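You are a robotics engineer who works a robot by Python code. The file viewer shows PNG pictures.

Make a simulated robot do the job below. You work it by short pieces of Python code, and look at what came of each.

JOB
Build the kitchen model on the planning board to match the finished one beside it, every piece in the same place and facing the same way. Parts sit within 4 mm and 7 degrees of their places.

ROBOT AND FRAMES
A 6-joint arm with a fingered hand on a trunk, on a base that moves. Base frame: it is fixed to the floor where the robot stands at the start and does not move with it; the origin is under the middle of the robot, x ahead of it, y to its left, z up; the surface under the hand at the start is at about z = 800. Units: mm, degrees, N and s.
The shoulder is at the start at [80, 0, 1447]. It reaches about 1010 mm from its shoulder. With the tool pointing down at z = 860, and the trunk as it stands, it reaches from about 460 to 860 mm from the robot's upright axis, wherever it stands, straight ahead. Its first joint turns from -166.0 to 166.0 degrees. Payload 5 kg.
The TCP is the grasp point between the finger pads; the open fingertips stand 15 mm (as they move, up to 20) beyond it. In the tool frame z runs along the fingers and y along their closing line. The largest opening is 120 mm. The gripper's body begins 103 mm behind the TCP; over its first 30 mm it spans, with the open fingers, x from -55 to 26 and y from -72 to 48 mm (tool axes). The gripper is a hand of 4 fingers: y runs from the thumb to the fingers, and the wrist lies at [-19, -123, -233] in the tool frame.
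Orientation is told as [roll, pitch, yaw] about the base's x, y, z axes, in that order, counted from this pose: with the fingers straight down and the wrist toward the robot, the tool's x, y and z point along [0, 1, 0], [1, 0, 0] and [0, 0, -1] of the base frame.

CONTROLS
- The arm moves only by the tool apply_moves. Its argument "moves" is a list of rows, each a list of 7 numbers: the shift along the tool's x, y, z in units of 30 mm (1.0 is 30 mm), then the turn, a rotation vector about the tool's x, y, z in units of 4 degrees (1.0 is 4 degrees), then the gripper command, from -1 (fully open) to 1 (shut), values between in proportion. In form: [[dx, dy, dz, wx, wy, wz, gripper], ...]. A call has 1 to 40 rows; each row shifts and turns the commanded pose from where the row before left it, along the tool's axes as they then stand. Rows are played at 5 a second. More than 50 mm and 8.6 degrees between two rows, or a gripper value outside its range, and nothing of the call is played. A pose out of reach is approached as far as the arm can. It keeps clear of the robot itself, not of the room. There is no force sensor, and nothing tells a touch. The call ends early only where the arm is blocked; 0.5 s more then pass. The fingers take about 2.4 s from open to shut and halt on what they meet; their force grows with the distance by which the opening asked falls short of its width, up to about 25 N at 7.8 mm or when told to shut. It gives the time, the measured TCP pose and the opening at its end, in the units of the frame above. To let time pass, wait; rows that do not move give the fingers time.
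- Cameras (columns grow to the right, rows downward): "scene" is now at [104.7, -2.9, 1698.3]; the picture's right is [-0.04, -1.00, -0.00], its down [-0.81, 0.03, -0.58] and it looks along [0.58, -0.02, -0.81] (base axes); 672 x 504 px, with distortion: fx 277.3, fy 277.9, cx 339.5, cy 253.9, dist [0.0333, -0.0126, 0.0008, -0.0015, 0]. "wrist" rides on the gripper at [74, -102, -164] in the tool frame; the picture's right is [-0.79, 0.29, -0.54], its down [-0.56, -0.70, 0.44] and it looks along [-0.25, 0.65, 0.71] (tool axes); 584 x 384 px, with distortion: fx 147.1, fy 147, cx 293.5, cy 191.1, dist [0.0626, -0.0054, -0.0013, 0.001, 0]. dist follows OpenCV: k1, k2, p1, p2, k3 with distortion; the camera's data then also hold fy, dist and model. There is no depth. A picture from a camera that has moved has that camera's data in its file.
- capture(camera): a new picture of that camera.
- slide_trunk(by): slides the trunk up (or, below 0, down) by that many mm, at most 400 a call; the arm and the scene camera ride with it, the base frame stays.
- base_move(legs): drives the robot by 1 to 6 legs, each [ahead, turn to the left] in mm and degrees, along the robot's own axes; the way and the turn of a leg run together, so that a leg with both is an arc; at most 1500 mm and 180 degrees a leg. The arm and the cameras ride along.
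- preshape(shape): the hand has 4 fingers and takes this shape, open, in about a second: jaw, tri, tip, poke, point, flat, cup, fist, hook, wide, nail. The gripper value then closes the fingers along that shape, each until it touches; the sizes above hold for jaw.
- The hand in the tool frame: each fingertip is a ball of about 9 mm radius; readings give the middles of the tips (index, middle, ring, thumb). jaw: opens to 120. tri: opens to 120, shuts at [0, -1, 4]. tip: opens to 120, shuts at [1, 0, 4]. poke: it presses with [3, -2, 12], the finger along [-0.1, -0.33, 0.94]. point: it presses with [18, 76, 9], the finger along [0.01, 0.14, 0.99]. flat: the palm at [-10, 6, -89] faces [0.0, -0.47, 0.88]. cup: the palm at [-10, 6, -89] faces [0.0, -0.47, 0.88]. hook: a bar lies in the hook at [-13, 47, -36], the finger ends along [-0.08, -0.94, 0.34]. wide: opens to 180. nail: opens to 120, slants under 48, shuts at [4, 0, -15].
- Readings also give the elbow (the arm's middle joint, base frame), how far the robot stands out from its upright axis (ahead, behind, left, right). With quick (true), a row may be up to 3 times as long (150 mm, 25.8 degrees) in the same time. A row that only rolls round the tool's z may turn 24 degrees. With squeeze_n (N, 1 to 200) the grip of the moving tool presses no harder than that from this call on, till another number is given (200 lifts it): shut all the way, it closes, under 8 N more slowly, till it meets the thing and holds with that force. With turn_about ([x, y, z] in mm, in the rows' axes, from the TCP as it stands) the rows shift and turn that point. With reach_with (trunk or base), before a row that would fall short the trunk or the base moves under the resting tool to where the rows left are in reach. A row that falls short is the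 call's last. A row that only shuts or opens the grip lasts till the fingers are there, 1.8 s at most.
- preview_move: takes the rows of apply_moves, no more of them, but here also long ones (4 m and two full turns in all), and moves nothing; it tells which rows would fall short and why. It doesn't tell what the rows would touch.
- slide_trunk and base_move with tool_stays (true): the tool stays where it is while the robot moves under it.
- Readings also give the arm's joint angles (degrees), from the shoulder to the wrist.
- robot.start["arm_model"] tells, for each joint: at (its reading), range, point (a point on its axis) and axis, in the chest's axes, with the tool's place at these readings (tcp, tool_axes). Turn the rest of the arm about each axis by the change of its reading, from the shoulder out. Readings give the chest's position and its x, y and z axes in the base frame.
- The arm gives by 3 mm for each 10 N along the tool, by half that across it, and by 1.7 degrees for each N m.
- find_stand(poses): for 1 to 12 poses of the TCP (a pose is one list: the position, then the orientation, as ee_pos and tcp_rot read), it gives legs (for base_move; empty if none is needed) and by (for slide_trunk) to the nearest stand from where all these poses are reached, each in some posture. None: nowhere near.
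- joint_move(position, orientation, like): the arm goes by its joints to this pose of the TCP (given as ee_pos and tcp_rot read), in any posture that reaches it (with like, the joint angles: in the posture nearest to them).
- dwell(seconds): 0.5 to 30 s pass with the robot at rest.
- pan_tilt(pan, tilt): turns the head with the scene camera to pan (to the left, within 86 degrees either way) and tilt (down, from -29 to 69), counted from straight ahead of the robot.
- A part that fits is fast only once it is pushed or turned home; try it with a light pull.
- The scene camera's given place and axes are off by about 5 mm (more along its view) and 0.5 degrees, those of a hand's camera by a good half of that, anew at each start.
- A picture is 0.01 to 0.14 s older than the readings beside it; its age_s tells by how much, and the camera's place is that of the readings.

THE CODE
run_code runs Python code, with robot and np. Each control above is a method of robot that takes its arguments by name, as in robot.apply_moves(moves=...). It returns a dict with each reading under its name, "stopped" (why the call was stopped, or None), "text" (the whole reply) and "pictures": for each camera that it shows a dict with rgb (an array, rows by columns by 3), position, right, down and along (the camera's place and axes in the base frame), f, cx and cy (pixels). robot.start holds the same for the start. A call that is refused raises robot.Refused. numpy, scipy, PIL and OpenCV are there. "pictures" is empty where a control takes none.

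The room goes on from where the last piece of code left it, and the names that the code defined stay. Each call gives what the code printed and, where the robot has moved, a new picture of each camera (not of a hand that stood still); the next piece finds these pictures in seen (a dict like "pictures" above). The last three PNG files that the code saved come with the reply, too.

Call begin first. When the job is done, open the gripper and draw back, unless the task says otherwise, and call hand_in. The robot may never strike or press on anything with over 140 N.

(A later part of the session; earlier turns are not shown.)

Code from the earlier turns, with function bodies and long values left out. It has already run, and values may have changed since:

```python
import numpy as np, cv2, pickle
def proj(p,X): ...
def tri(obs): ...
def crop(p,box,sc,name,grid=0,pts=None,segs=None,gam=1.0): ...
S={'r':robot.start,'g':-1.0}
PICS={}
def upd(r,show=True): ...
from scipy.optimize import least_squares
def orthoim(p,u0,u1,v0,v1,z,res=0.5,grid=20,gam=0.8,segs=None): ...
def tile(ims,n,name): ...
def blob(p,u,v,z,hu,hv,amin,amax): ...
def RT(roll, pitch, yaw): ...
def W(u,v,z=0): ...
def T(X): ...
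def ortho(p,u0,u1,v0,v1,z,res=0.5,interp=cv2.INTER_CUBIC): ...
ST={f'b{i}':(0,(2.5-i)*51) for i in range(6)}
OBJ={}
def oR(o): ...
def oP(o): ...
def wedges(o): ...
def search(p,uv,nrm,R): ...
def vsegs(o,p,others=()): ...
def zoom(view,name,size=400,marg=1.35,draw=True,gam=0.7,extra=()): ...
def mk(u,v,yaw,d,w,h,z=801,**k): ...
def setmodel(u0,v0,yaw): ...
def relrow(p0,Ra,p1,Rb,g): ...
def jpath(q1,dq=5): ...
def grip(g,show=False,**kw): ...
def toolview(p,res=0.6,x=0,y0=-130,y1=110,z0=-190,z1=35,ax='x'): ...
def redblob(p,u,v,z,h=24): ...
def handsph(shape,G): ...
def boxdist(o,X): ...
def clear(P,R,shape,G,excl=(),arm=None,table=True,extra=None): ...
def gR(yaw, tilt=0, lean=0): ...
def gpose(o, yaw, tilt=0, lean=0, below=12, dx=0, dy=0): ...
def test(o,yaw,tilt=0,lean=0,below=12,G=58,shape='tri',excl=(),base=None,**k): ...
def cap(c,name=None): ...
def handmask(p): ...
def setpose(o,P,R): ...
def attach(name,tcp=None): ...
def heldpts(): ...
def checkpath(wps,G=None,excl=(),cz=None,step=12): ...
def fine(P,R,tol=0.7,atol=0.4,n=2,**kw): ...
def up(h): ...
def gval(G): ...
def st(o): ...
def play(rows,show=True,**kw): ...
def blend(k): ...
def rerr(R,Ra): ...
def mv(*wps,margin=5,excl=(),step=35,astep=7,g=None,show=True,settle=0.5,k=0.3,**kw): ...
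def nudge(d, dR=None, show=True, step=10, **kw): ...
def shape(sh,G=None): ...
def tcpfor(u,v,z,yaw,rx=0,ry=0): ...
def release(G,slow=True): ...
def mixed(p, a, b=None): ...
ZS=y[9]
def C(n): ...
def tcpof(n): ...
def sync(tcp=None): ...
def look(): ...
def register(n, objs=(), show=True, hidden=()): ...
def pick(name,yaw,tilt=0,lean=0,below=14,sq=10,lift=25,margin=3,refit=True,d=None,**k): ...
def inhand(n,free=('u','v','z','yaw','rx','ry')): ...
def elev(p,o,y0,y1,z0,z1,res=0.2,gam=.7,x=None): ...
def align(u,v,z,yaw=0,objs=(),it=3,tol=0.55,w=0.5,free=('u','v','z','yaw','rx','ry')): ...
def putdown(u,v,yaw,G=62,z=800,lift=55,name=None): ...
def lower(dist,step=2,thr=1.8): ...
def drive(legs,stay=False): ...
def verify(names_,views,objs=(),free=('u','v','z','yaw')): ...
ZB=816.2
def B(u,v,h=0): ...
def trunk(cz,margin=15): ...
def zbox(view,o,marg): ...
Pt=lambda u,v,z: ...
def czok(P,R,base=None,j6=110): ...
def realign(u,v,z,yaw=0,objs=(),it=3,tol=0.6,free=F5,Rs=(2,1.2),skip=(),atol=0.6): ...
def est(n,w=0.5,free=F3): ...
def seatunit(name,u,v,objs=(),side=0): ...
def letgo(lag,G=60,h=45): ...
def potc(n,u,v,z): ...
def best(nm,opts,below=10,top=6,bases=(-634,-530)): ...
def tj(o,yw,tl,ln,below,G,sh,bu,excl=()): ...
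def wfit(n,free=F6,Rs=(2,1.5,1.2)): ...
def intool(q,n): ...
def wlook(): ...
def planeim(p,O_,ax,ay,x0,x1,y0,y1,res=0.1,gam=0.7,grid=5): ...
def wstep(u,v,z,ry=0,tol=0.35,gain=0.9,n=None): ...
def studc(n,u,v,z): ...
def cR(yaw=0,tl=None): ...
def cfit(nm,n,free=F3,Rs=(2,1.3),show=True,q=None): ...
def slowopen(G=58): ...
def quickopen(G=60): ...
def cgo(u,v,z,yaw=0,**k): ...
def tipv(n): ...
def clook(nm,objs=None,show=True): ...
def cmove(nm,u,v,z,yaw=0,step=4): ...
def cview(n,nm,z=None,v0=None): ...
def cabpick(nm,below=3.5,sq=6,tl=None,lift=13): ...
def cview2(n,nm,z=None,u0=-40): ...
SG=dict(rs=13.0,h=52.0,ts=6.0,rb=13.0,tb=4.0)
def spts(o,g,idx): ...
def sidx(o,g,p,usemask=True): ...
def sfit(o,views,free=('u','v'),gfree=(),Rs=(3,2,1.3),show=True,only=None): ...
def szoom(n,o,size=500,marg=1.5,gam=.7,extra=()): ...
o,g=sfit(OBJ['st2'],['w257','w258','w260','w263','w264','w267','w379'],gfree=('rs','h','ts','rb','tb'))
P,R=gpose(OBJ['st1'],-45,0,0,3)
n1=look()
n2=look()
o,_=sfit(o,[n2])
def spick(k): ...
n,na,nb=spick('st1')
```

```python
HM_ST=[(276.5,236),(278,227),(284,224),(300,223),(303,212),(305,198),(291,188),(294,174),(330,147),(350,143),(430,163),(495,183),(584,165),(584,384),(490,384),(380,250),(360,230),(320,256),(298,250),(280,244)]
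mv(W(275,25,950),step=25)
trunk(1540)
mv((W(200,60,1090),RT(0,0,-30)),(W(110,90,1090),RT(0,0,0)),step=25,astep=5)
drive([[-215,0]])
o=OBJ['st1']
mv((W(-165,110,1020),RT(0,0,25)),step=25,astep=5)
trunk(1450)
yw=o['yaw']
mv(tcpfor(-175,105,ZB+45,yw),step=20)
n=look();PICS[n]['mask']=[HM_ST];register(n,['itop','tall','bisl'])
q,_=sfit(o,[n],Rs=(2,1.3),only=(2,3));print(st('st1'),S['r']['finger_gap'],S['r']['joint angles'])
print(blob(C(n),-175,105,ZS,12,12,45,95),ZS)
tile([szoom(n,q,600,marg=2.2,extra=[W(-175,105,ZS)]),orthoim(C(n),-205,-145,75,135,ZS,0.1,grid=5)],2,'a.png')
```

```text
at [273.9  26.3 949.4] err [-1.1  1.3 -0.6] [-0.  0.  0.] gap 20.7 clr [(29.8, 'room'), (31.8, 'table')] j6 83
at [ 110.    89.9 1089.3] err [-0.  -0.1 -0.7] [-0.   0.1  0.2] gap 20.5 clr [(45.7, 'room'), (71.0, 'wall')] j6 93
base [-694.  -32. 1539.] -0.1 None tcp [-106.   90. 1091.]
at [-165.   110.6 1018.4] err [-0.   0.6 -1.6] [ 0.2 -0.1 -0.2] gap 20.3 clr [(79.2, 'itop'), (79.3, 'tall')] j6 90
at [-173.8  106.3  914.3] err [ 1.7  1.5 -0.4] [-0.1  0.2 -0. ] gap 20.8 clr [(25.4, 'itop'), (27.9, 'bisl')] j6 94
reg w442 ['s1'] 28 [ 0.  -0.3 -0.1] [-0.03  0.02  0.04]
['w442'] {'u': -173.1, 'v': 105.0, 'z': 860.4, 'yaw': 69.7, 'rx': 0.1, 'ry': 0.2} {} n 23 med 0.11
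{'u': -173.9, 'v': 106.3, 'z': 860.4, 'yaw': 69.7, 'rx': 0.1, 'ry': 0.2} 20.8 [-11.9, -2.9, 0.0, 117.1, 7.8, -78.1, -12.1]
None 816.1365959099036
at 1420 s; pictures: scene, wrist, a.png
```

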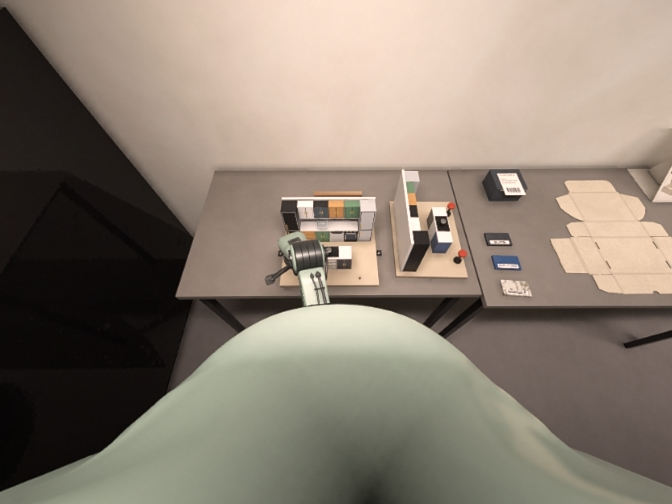

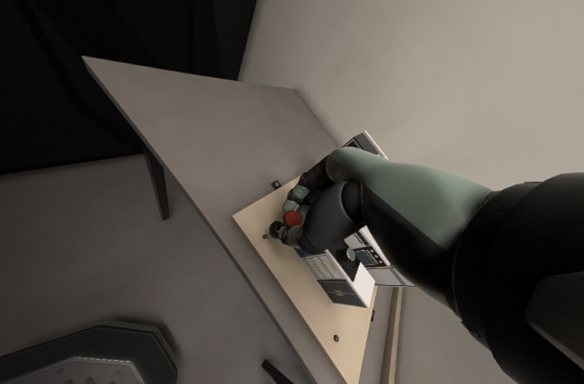

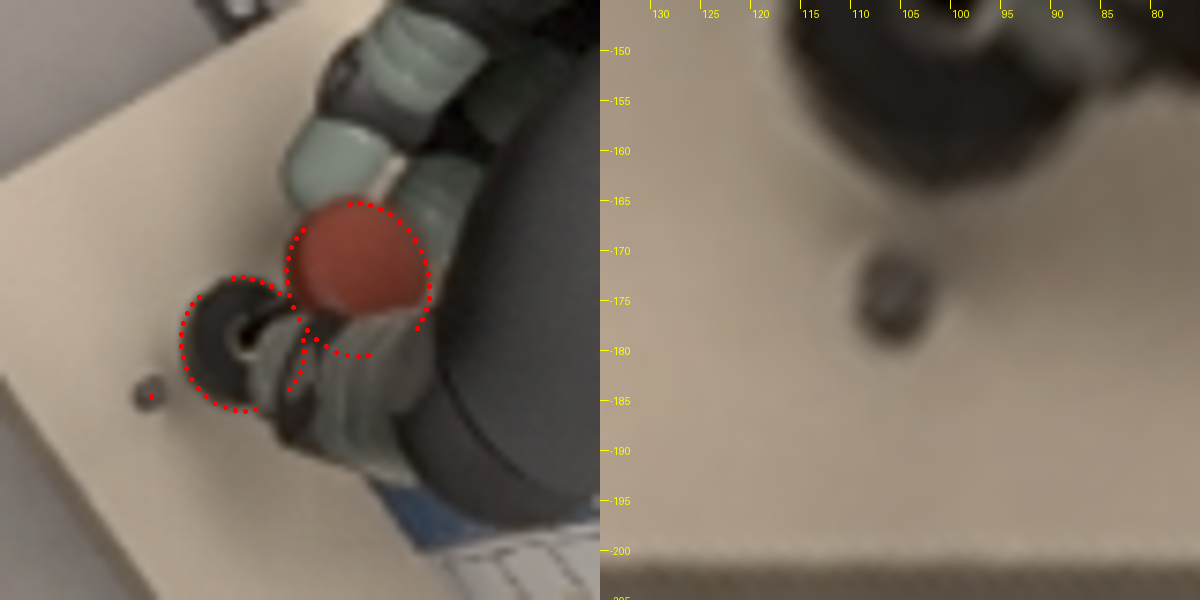

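```python
def studuv(n,u,v):
    p=C(n);a,U,V=ortho(p,u-9,u+9,v-9,v+9,817.5,0.15);g=a.astype(float).mean(2);r=np.hypot(U-u,V-v)
    bg=np.median(g[(r>7)&(r<8.8)]);fg=np.percentile(g[r<4],35);m=(g<(bg+fg)/2)&(r<7.2)
    m=cv2.morphologyEx(m.astype(np.uint8),cv2.MORPH_CLOSE,np.ones((15,15)))>0
    return proj(p,W(U[m].mean(),V[m].mean(),817.5)),(round(U[m].mean(),1),round(V[m].mean(),1))
for (u,v),views in(((-175,105),['w372','w376','w433','w432','w434','w436','w419','w288','w282','w285',n]),((-175,-105),['w434','w436','w419','w288','w295','w296','w354',n])):
    ob=[]
    for k in views:
        uv,c=studuv(k,u,v);ob.append((C(k),uv));print(k,c,end='; ')
    X,r=tri(ob);print('\n',T(X).round(1),r)
```

```text
w372 (np.float64(-174.9), np.float64(105.3)); w376 (np.float64(-174.8), np.float64(105.0)); w433 (np.float64(-174.5), np.float64(105.3)); w432 (np.float64(-174.6), np.float64(105.2)); w434 (np.float64(-174.9), np.float64(105.3)); w436 (np.float64(-175.0), np.float64(105.0)); w419 (np.float64(-175.0), np.float64(104.9)); w288 (np.float64(-174.9), np.float64(105.2)); w282 (np.float64(-175.8), np.float64(105.4)); w285 (np.float64(-175.7), np.float64(104.9)); w442 (np.float64(-173.9), np.float64(104.5)); 
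 [-174.9  105.1  817.9] [0.2, 0.2, 0.5, 0.4, 0.1, 0.2, 0.3, 0.1, 0.9, 0.7, 0.9]
w434 (np.float64(-175.3), np.float64(-104.9)); w436 (np.float64(-175.1), np.float64(-105.2)); w419 (np.float64(-175.1), np.float64(-105.2)); w288 (np.float64(-175.2), np.float64(-104.7)); w295 (np.float64(-174.2), np.float64(-105.3)); w296 (np.float64(-174.0), np.float64(-105.5)); w354 (np.float64(-175.3), np.float64(-104.9)); w442 (np.float64(-175.6), np.float64(-103.9)); 
 [-175.1 -105.2  816.4] [0.3, 0.3, 0.2, 0.2, 0.3, 0.3, 0.3, 0.3]
at 1420 s; pictures: none, as the robot has not moved
```

```python
o.update(q);attach('st1',tcpof(n))
nudge([-2.6,0.8,0],show=False)
n1=look();PICS[n1]['mask']=[HM_ST];register(n1,['itop','tall','bisl'],show=False);q1,_=sfit(o,[n1],Rs=(2,1.3),only=(2,3))
im1=orthoim(C(n1),-195,-155,85,125,817.3,0.08,grid=5)
nudge([0,0,-37],step=12,show=False)
n2=look();PICS[n2]['mask']=[HM_ST];register(n2,['itop','tall','bisl','board']);q2,_=sfit(o,[n2],Rs=(2,1.3),only=(2,3));print(st('st1'))
tile([im1,szoom(n2,q2,500,marg=1.6,extra=[W(-174.9,105.1,817.3)])],2,'a.png')
```

```text
['w443'] {'u': -175.9, 'v': 105.0, 'z': 860.4, 'yaw': 69.7, 'rx': 0.1, 'ry': 0.2} {} n 23 med 0.07
reg w444 ['s1'] 75 [-0.1  0.3 -0.2] [-0.02  0.1   0.06]
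['w444'] {'u': -175.7, 'v': 104.4, 'z': 823.4, 'yaw': 69.7, 'rx': -0.0, 'ry': 0.1} {} n 23 med 0.09
{'u': -175.7, 'v': 104.5, 'z': 823.4, 'yaw': 69.7, 'rx': -0.0, 'ry': 0.1}
at 1423 s; pictures: scene, wrist, a.png
```

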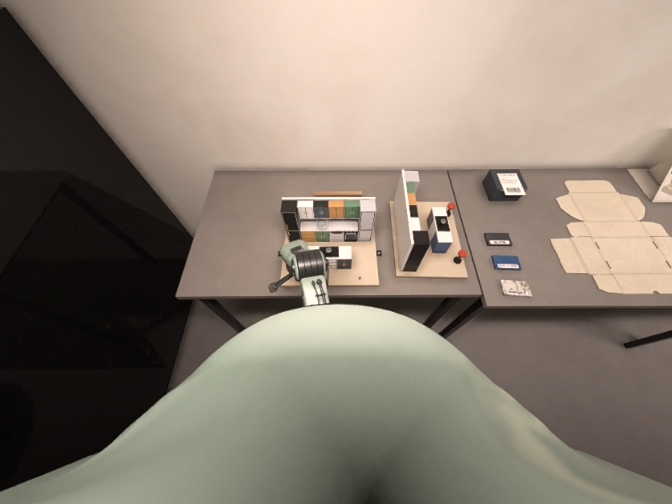

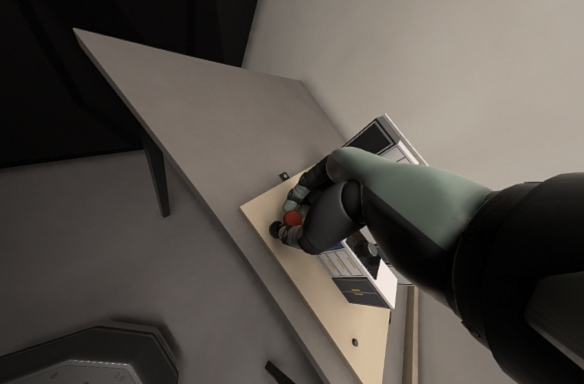

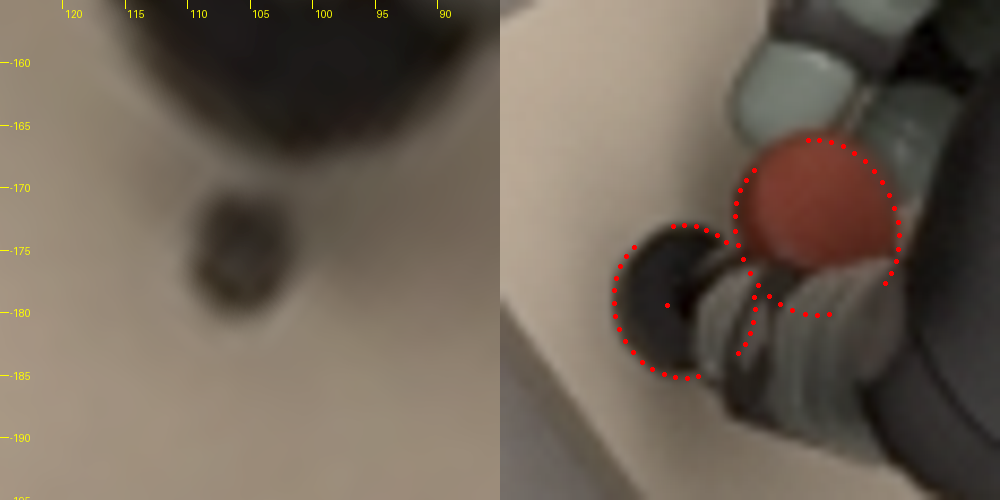

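```python
nudge([0.5,0.9,0],show=False)
lag=lower(9.5,step=1.9,thr=1.7)
n3=look();PICS[n3]['mask']=[HM_ST];register(n3,['itop','tall','bisl','board']);q3,_=sfit(o,[n3],Rs=(2,1.3),only=(2,3));print(st('st1'),S['r']['fingertips'])
tile([szoom(n2,q2,500,marg=1.6),szoom(n3,q3,500,marg=1.6)],2,'a.png')
```

```text
lowered (travel, lag) [(-2.7, -0.8), (-3.1, 0.7), (-5.8, -0.1), (-7.5, 0.1), (-8.9, 0.6)]
reg w445 ['s1'] 76 [ 0.3 -0.1 -1.1] [-0.05  0.19  0.08]
['w445'] {'u': -174.4, 'v': 105.7, 'z': 815.2, 'yaw': 69.7, 'rx': -0.0, 'ry': 0.0} {} n 23 med 0.08
{'u': -175.0, 'v': 105.5, 'z': 815.2, 'yaw': 69.7, 'rx': -0.0, 'ry': 0.0} [[10.7, 17.2, 6.2], [-12.2, 19.5, 4.2], [-33.4, -5.3, -78.2], [0.3, -21.3, 2.8]]
at 1429 s; pictures: scene, wrist, a.png
```

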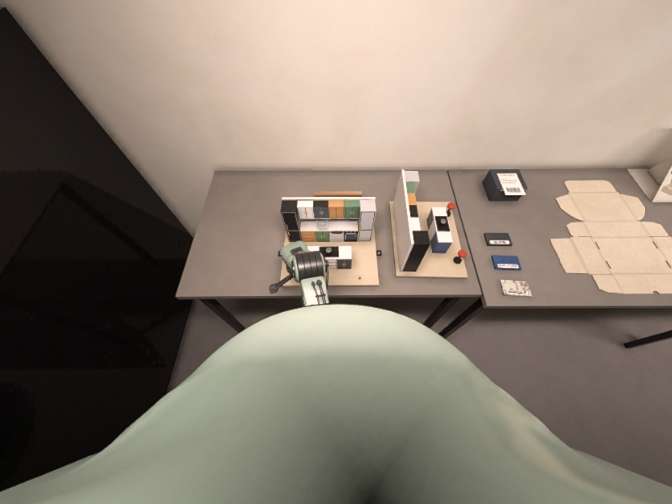

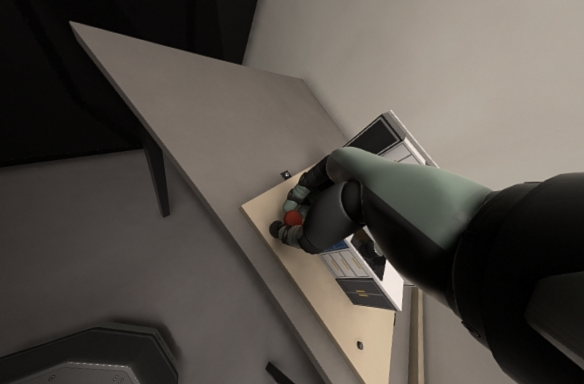

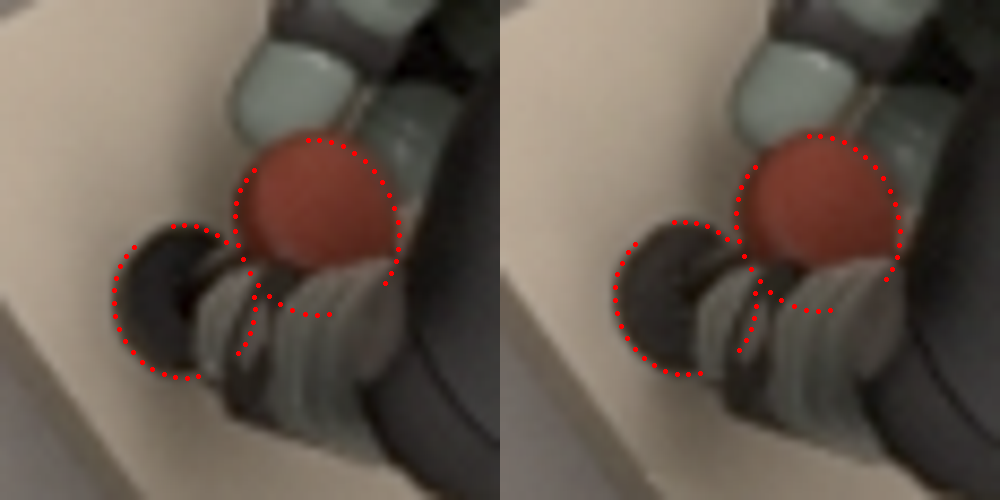

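```python
lag=lower(3.2,step=1.6,thr=1.5)
nudge([0,0,max(0,lag-0.5)],show=False);release(42);nudge([0,0,40],step=12,show=False)
OBJ['st1'].update(z=815.5,rx=0,ry=0)
n1=look();mv((W(-205,60,925),RT(0,0,0)),step=25);n2=look()
for k in(n1,n2): register(k,['itop','tall','bisl'],hidden=('s0',))
q,_=sfit(OBJ['st1'],[n1,n2],free=('u','v','z','rx','ry'));OBJ['st1'].update(u=q['u'],v=q['v'])
tile([szoom(k,q,500,marg=1.6) for k in(n1,n2)],2,'a.png')
m1,_=sfit(dict(OBJ['mst1'],u=102,v=-463),['w257','w258','w264'],free=('u','v','z'),Rs=(5,3,2,1.3));szoom('w258',m1).save('b.png')
```

```text
lowered (travel, lag) [(-0.8, 0.8), (-2.7, 0.5)]
at [-203.3   60.2  925.1] err [1.7 0.2 0.1] [ 0.  -0.1  0.1] gap 40.8 clr [(16.8, 'itop'), (19.9, 'bisl')] j6 80
reg w446 ['s1'] 29 [ 0.5 -0.2 -0.4] [-0.06  0.05  0.01]
reg w447 [] 76 [-0.6 -0.   0. ] [ 0.03 -0.06 -0.02]
['w446', 'w447'] {'u': -173.9, 'v': 105.6, 'z': 815.2, 'yaw': 69.8, 'rx': 0.2, 'ry': -0.2} {} n 110 med 0.27
['w257', 'w258', 'w264'] {'u': 101.4, 'v': -462.5, 'z': 816.4, 'yaw': 0, 'rx': 0, 'ry': 0} {} n 136 med 0.25
at 1437 s; pictures: scene, wrist, a.png, b.png
```

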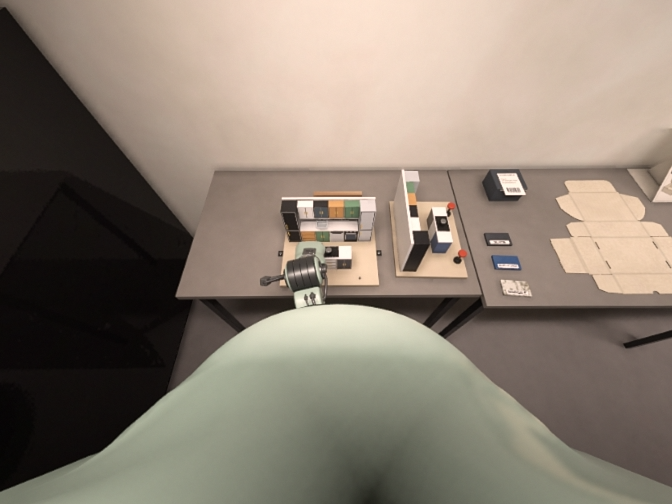

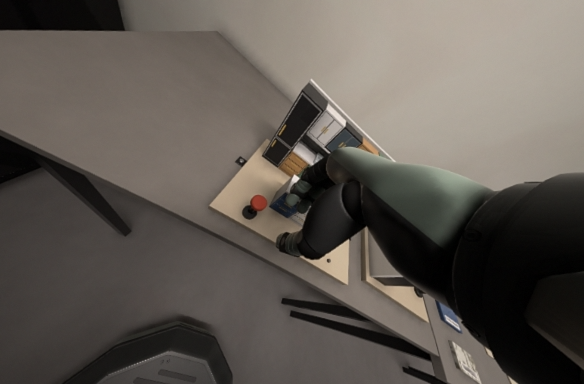

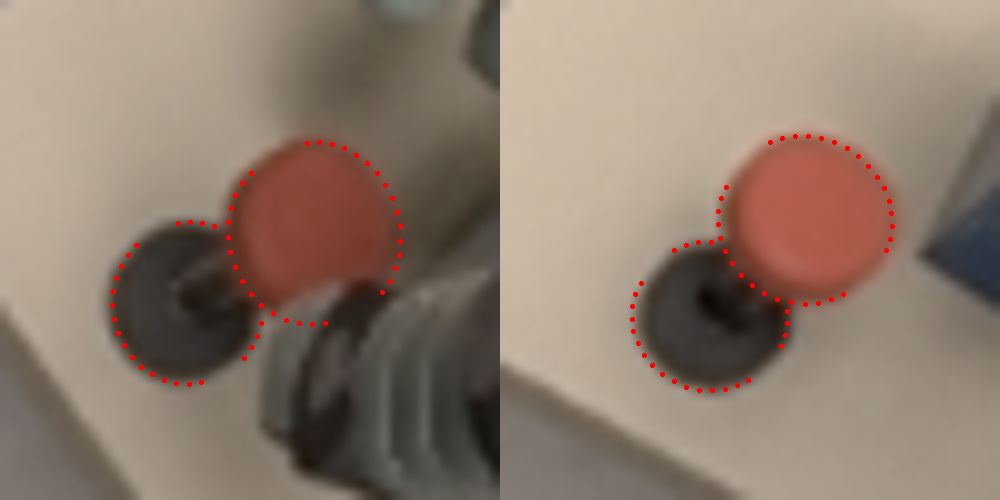

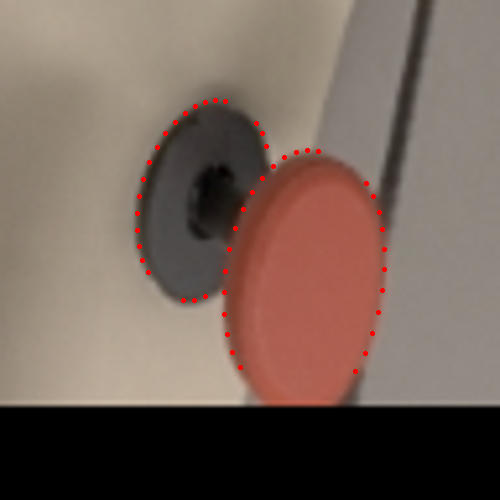

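```python
grip(gval(44))
mv(W(-190,50,1000),step=30)
trunk(1540)
mv(W(-130,0,1088),step=30)
drive([[215,0]])
P,R=gpose(OBJ['st2'],-45,0,0,3)
mv((W(250,-280,1060),R),(P+up(100),R),step=30)
trunk(1460);n1=look()
mv((P+up(40),R),step=20);n2=look()
o,_=sfit(OBJ['st2'],[n1]);o,_=sfit(o,[n2]);OBJ['st2'].update(o)
n,na,nb=spick('st2')
tile([crop(PICS[k],(250,185,330,275),6,None,gam=.7) for k in(n,na,nb)],3,'a.png')
```

```text
at [-189.6   50.4  998.4] err [ 0.4  0.4 -1.6] [ 0.  -0.1  0.1] gap 43.3 clr [(42.0, 'itop'), (44.4, 'hob')] j6 94
at [-129.6    0.8 1087. ] err [ 0.4  0.8 -1. ] [-0.  0.  0.] gap 43.3 clr [(92.5, 'pot'), (103.2, 'hob')] j6 92
base [-479.  -33. 1537.] -0.1 None tcp [  87.    3. 1088.]
at [ 282.9 -319.   953.8] err [ 1.6  0.1 -0.9] [ 0.  -0.1  0.1] gap 43.3 clr [(31.1, 'room'), (71.5, 'mwall')] j6 92
at [ 281.5 -319.2  895.3] err [ 0.2 -0.1  0.6] [ 0.1  0.1 -0.3] gap 43.3 clr [(29.3, 'st2'), (29.9, 'room')] j6 65
['w448'] {'u': 281.5, 'v': -318.5, 'z': 800, 'yaw': 0, 'rx': 0, 'ry': 0} {} n 54 med 0.11
['w449'] {'u': 282.6, 'v': -319.2, 'z': 800, 'yaw': 0, 'rx': 0, 'ry': 0} {} n 52 med 0.12
at [ 281.2 -318.3  853.3] err [-1.2  0.7 -0.2] [ 0.1  0.1 -0.3] gap 43.3 clr [(30.1, 'room'), (30.7, 'mwall')] j6 55
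['w450'] {'u': 281.9, 'v': -318.9, 'z': 800, 'yaw': 0, 'rx': 0, 'ry': 0} {} n 46 med 0.13
corr [ 0.3 -0.7  0.5]
19.2 [[10.7, 18.2, 5.3], [-12.0, 19.5, 4.7], [-33.7, -5.2, -75.7], [-0.4, -20.5, 3.2]]
20.5 [[10.7, 18.2, 5.3], [-12.0, 19.5, 4.7], [-33.7, -5.2, -75.7], [-0.3, -20.4, 3.2]]
at 1460 s; pictures: scene, wrist, a.png
```

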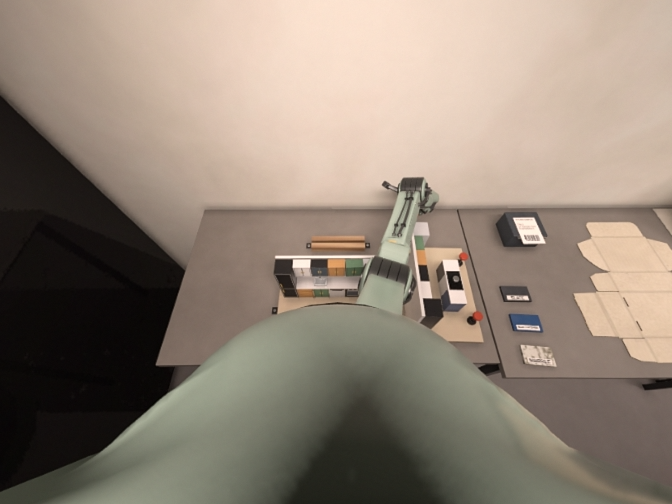

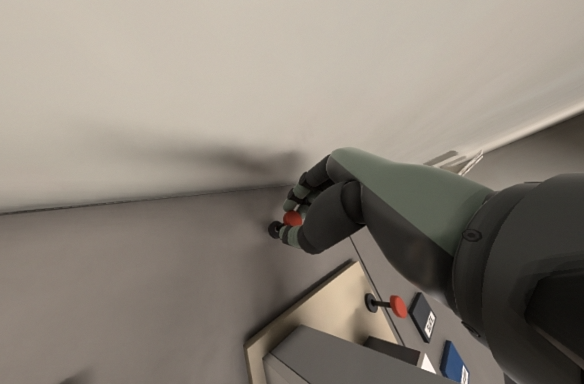

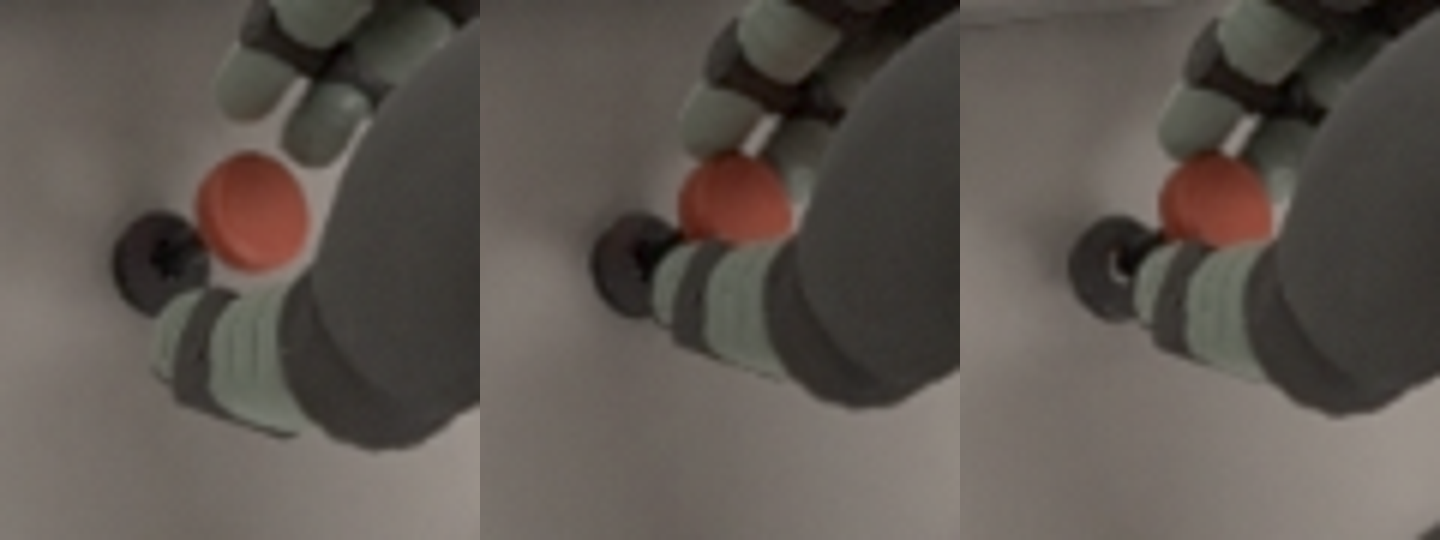

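```python
mv(W(275,-310,960),step=25)
trunk(1540)
mv((W(240,-230,1092),RT(0,0,-40)),(W(110,-90,1092),RT(0,0,-30)),step=25,astep=5)
drive([[-215,0]])
o=OBJ['st2']
mv((W(-165,-105,1020),RT(0,0,-30)),step=25,astep=5)
trunk(1450)
yw=o['yaw']
mv(tcpfor(-175,-105,ZB+48,yw),step=20)
n=look();PICS[n]['mask']=[HM_ST];register(n,['itop','tall','disl','board'],hidden=('s0','s1'))
q,_=sfit(o,[n],Rs=(2,1.3),only=(2,3));print(st('st2'),S['r']['finger_gap'],S['r']['joint angles'])
tile([szoom(n,q,500,marg=2.2,extra=[W(-175.1,-105.1,817.3)]),orthoim(C(n),-195,-155,-125,-85,817.3,0.08,grid=5)],2,'a.png')
```

```text
at [ 274.7 -309.8  960.3] err [-0.3  0.2  0.3] [ 0.   0.  -0.2] gap 17.5 clr [(32.9, 'table'), (33.9, 'room')] j6 70
at [ 106.5  -91.2 1093.7] err [-3.5 -1.2  1.7] [-0.1 -0.2  0.4] gap 19.9 clr [(41.4, 'room'), (73.8, 'mwall')] j6 95
base [-694.  -33. 1536.] -0.0 None tcp [-106.  -91. 1091.]
at [-165.2 -104.  1021.7] err [-0.2  1.   1.7] [-0.1 -0.2 -0.1] gap 19.9 clr [(78.6, 'itop'), (81.3, 'fridge')] j6 94
at [-176.5 -103.   918.7] err [-0.7  1.2  1.2] [-0.2  0.1  0. ] gap 19.9 clr [(27.3, 'disl'), (27.5, 'itop')] j6 96
reg w453 [] 88 [-1.  -1.3  1.8] [-0.16 -0.02 -0.06]
['w453'] {'u': -176.2, 'v': -106.0, 'z': 866.8, 'yaw': 15.3, 'rx': -0.1, 'ry': 0.1} {} n 22 med 0.19
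{'u': -176.6, 'v': -104.8, 'z': 866.8, 'yaw': 15.3, 'rx': -0.1, 'ry': 0.1} 19.9 [4.7, -5.9, 0.0, 121.0, -15.2, -81.1, 23.0]
at 1477 s; pictures: scene, wrist, a.png
```

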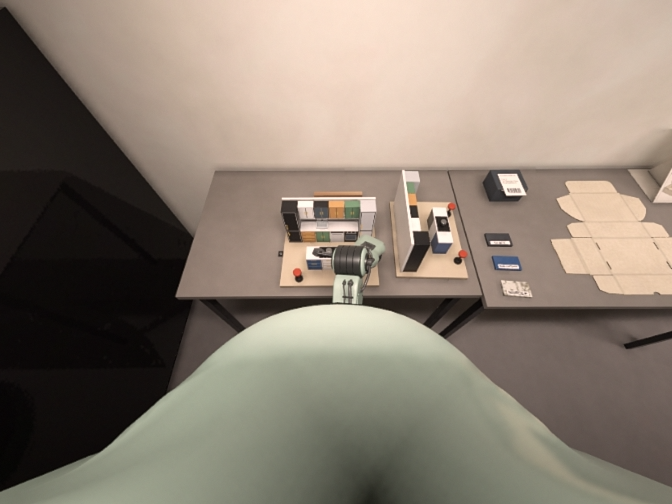

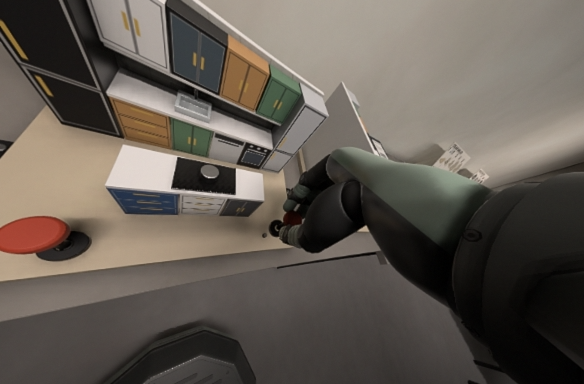

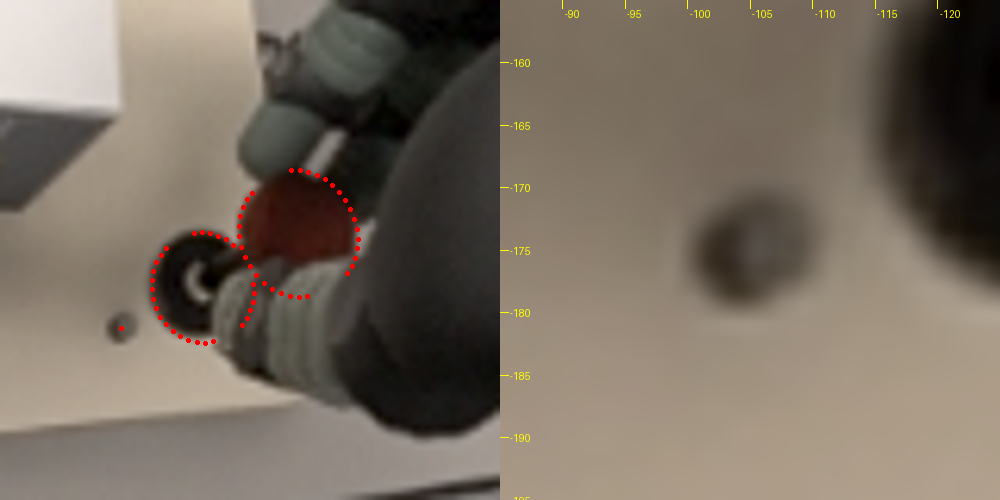

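```python
o.update(u=-176.4,v=-105.4);attach('st2',tcpof(n))
nudge([1.3,0.2,-43],step=12,show=False)
n2=look();PICS[n2]['mask']=[HM_ST];register(n2,['itop','tall','disl','board'],hidden=('s0','s1'));q2,_=sfit(o,[n2],Rs=(2,1.3),only=(2,3));print(st('st2'))
eu=(o['u']+q2['u'])/2;ev=(o['v']+q2['v'])/2;d=[-175.1-eu,-105.2-ev,0];print(np.round(d,1))
if max(map(abs,d))>0.5: nudge(d,show=False)
lag=lower(o['z']-814.3,step=1.9,thr=1.8)
n3=look();PICS[n3]['mask']=[HM_ST];register(n3,['itop','tall','disl','board'],hidden=('s0','s1'));q3,_=sfit(o,[n3],Rs=(2,1.3),only=(2,3));print(st('st2'),S['r']['fingertips'])
tile([szoom(n2,q2,500,marg=1.6),szoom(n3,o,500,marg=1.6)],2,'a.png')
```

```text
reg w454 [] 77 [-1.3  0.3  0.9] [-0.04 -0.04 -0.03]
['w454'] {'u': -174.8, 'v': -105.7, 'z': 822.8, 'yaw': 15.3, 'rx': -0.2, 'ry': 0.1} {} n 23 med 0.2
{'u': -175.0, 'v': -105.4, 'z': 822.8, 'yaw': 15.3, 'rx': -0.2, 'ry': 0.1}
[-0.2  0.3  0. ]
  lowered (travel, lag) [(0.1, 2.0)]
reg w455 [] 74 [-1.4  0.4  1.1] [-0.02 -0.04 -0.03]
['w455'] {'u': -175.4, 'v': -105.4, 'z': 821.6, 'yaw': 15.3, 'rx': -0.2, 'ry': 0.1} {} n 23 med 0.12
{'u': -175.0, 'v': -105.4, 'z': 821.6, 'yaw': 15.3, 'rx': -0.2, 'ry': 0.1} [[10.7, 18.2, 4.1], [-12.7, 19.5, 4.3], [-32.7, -5.7, -76.4], [-0.2, -21.8, 3.6]]
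at 1480 s; pictures: scene, wrist, a.png
```

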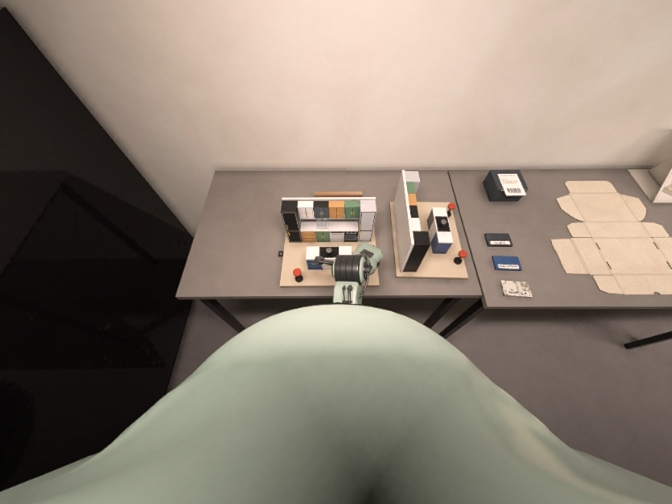

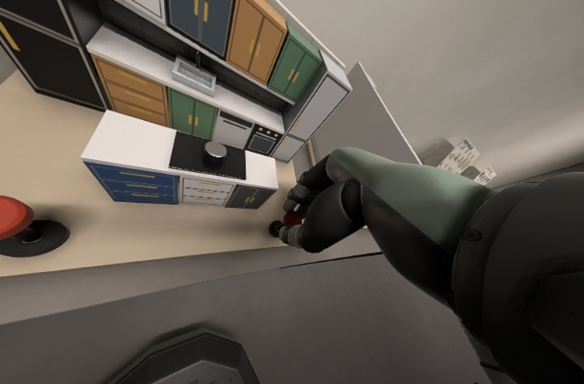

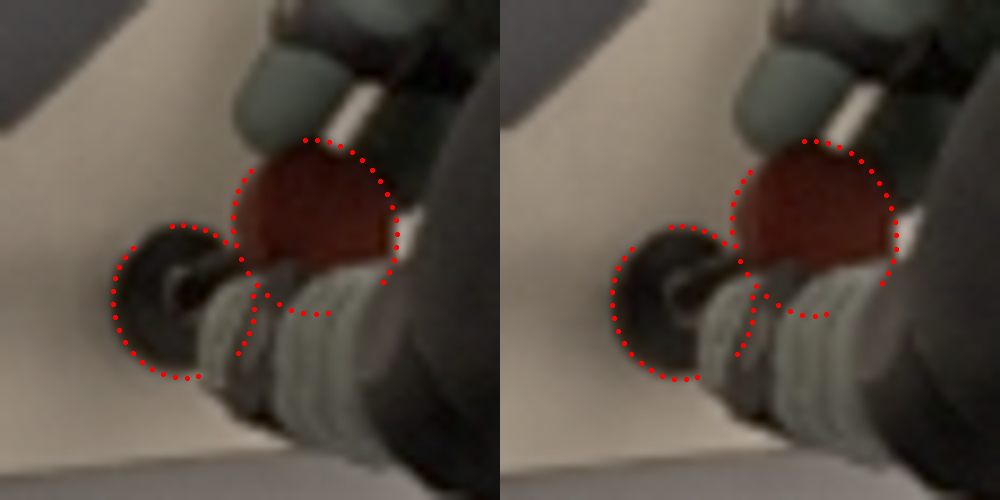

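```python
for i in range(4):
    e=nudge([0,0,-1.9],show=False)
    n3=look();PICS[n3]['mask']=[HM_ST];register(n3,['itop','tall','disl','board'],hidden=('s0','s1'),show=False);q3,_=sfit(o,[n3],Rs=(2,1.3),only=(2,3),show=False)
    print(e.round(1),st('st2'),round(q3['u'],1),round(q3['v'],1))
    if np.hypot(q3['u']-o['u'],q3['v']-o['v'])>1.8 or o['z']<814.8: break
tile([szoom(n2,q2,500,marg=1.6),szoom(n3,o,500,marg=1.6)],2,'a.png')
```

```text
[-1.3 -1.   1.2] {'u': -175.1, 'v': -105.3, 'z': 819.0, 'yaw': 15.4, 'rx': -0.1, 'ry': 0.1} -175.7 -105.3
[ 0.1 -0.6  1.3] {'u': -175.5, 'v': -105.1, 'z': 817.4, 'yaw': 15.3, 'rx': -0.1, 'ry': 0.1} -175.8 -105.3
[ 0.  -0.6  2.2] {'u': -175.5, 'v': -105.4, 'z': 816.5, 'yaw': 15.2, 'rx': -0.2, 'ry': -0.0} -175.6 -105.6
[-0.4 -0.7  3.8] {'u': -175.7, 'v': -105.2, 'z': 816.1, 'yaw': 15.2, 'rx': -0.2, 'ry': -0.0} -175.5 -106.1
at 1484 s; pictures: scene, wrist, a.png
```

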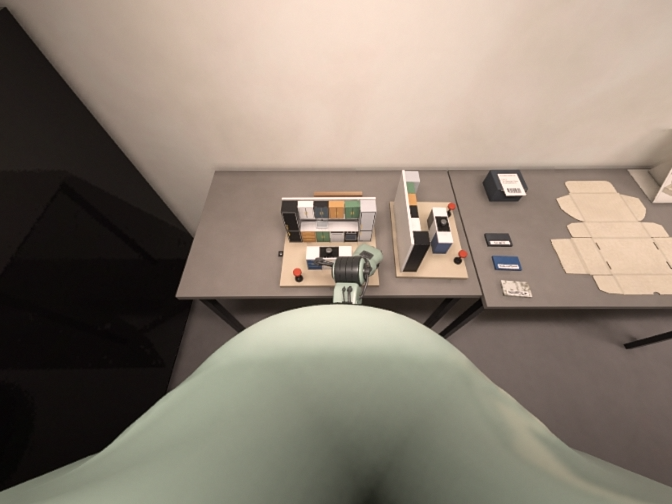

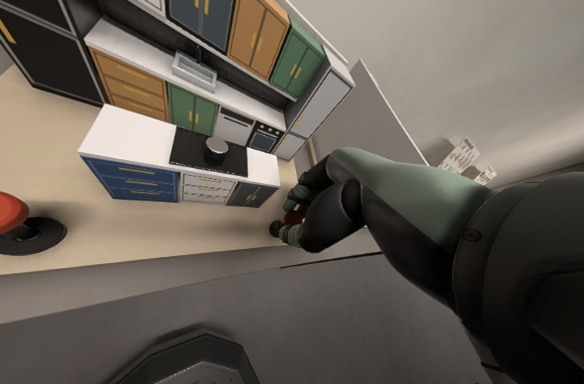

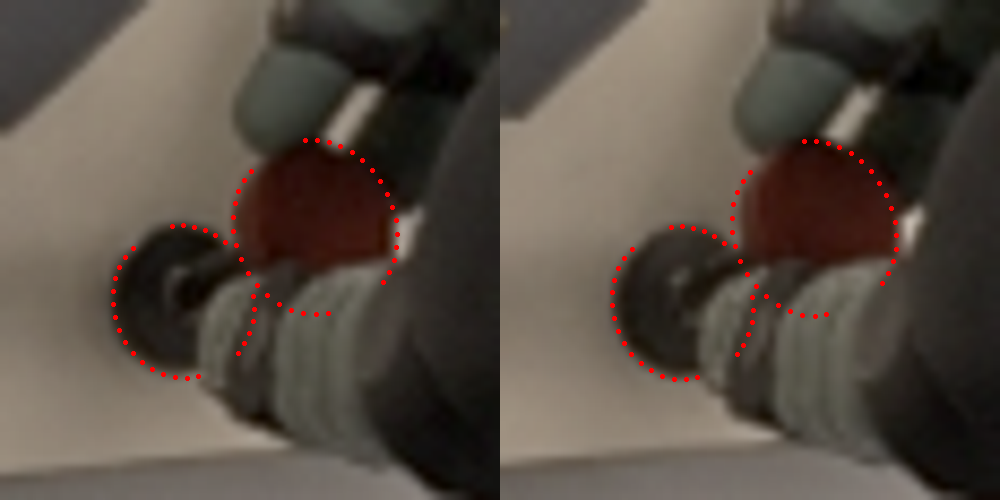

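```python
nudge([0,0,2.6],show=False);release(42);nudge([0,0,40],step=12,show=False)
OBJ['st2'].update(z=815.5,rx=0,ry=0)
n1=look();mv((W(-205,-160,935),RT(0,0,0)),step=25);n2=look()
for k in(n1,n2): register(k,['itop','tall','disl','board'],hidden=('s0','s1'))
q,_=sfit(OBJ['st2'],[n1,n2],free=('u','v','z','rx','ry'));OBJ['st2'].update(u=q['u'],v=q['v'])
tile([szoom(k,q,500,marg=1.6) for k in(n1,n2)],2,'a.png')
FV=[n1,n2]
```

```text
at [-205.2 -161.6  935.5] err [-0.2 -1.6  0.5] [-0.2 -0.1  0. ] gap 40.1 clr [(30.2, 'st2'), (36.0, 'itop')] j6 84
reg w460 [] 85 [-1.  -1.2  2. ] [-0.17  0.02 -0.03]
reg w461 [] 115 [ 0.1 -0.5  0.2] [-0.08  0.1  -0.03]
['w460', 'w461'] {'u': -174.9, 'v': -105.3, 'z': 817.5, 'yaw': 15.4, 'rx': -0.6, 'ry': -0.6} {} n 106 med 0.13
at 1491 s; pictures: scene, wrist, a.png
```

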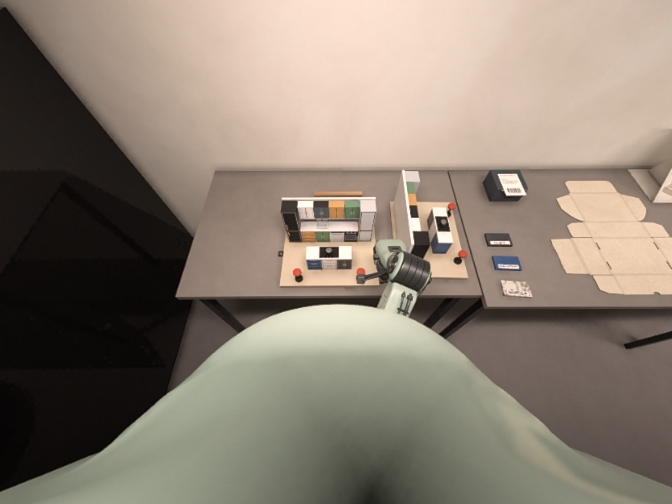

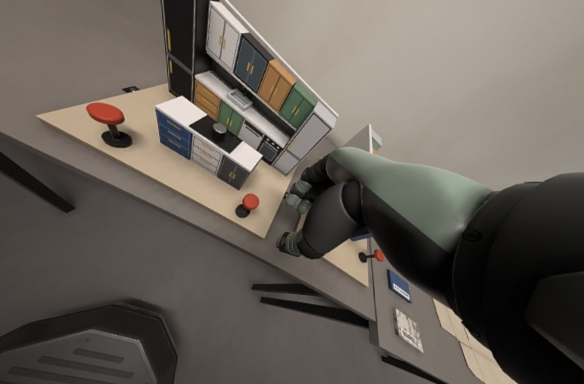

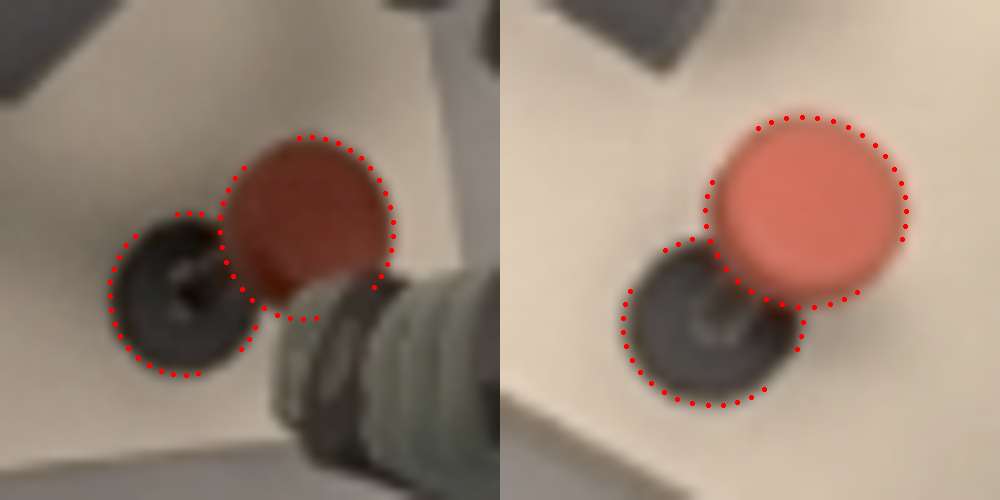

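```python
FV=[n1,n2]
for P,R in [(W(-255,-190,905),RT(0,0,0)),(W(-250,-90,930),RT(0,0,0)),(W(-180,-60,1000),RT(0,0,0)),(W(-120,-120,1030),RT(0,0,0)),(W(-90,90,1040),RT(0,0,-35))]:
    try:
        mv((P,R),step=30,margin=12);k=look();register(k,['itop','tall','disl','bisl','board'],hidden=('s0','s1'));FV.append(k)
    except RuntimeError as e: print(e)
for k in('st1','st2'): sfit(OBJ[k],FV[1:]+['w446','w447'] if k=='st1' else FV,free=('u','v','z','rx','ry'),Rs=(2,1.3))
print(FV)
tile([crop(PICS[k],(20,0,380,290),2.4,None,gam=.8) for k in FV[2:6]],2,'a.png')
```

```text
at [-254.4 -189.9  906.6] err [0.6 0.1 1.6] [-0.2 -0.1  0. ] gap 40.1 clr [(38.8, 'mwall'), (48.0, 'mtall')] j6 84
reg w462 [] 124 [-0.3 -0.2 -0.4] [-0.11 -0.01 -0.02]
not moved: clearance [(50.1, 'st2'), (59.0, 'mwall'), (64.3, 'mtall')] unreachable (array([-250.,  -90.,  930.]), array([ 18., -15., 131.,  11., -80., -16.]), np.float64(0.0)) j6 82
at [-179.6  -61.1 1001.2] err [ 0.4 -1.1  1.2] [ 0.1 -0.  -0.1] gap 40.1 clr [(53.6, 'mwall'), (56.3, 'st2')] j6 93
reg w463 [] 141 [ 0.4 -0.6  1.6] [-0.07  0.04  0.06]
at [-120.6 -119.8 1031.5] err [-0.6  0.2  1.5] [0.1 0.  0. ] gap 40.1 clr [(57.6, 'fridge'), (81.0, 'gcab')] j6 97
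reg w464 [] 157 [ 0.5 -0.9  1.7] [-0.12 -0.05  0.13]
at [ -89.4   89.5 1039.3] err [ 0.6 -0.5 -0.7] [0.3 0.3 0.1] gap 40.1 clr [(48.7, 'tall'), (57.5, 'fridge')] j6 107
reg w465 [] 98 [-0.   0.   1.9] [-0.12  0.03  0.03]
['w461', 'w462', 'w463', 'w464', 'w465', 'w446', 'w447'] {'u': -174.7, 'v': 105.8, 'z': 816.1, 'yaw': 69.8, 'rx': 0.1, 'ry': 0.2} {} n 381 med 0.23
['w460', 'w461', 'w462', 'w463', 'w464', 'w465'] {'u': -174.8, 'v': -105.2, 'z': 816.8, 'yaw': 15.4, 'rx': -0.1, 'ry': -0.2} {} n 294 med 0.17
['w460', 'w461', 'w462', 'w463', 'w464', 'w465']
at 1499 s; pictures: scene, wrist, a.png
```

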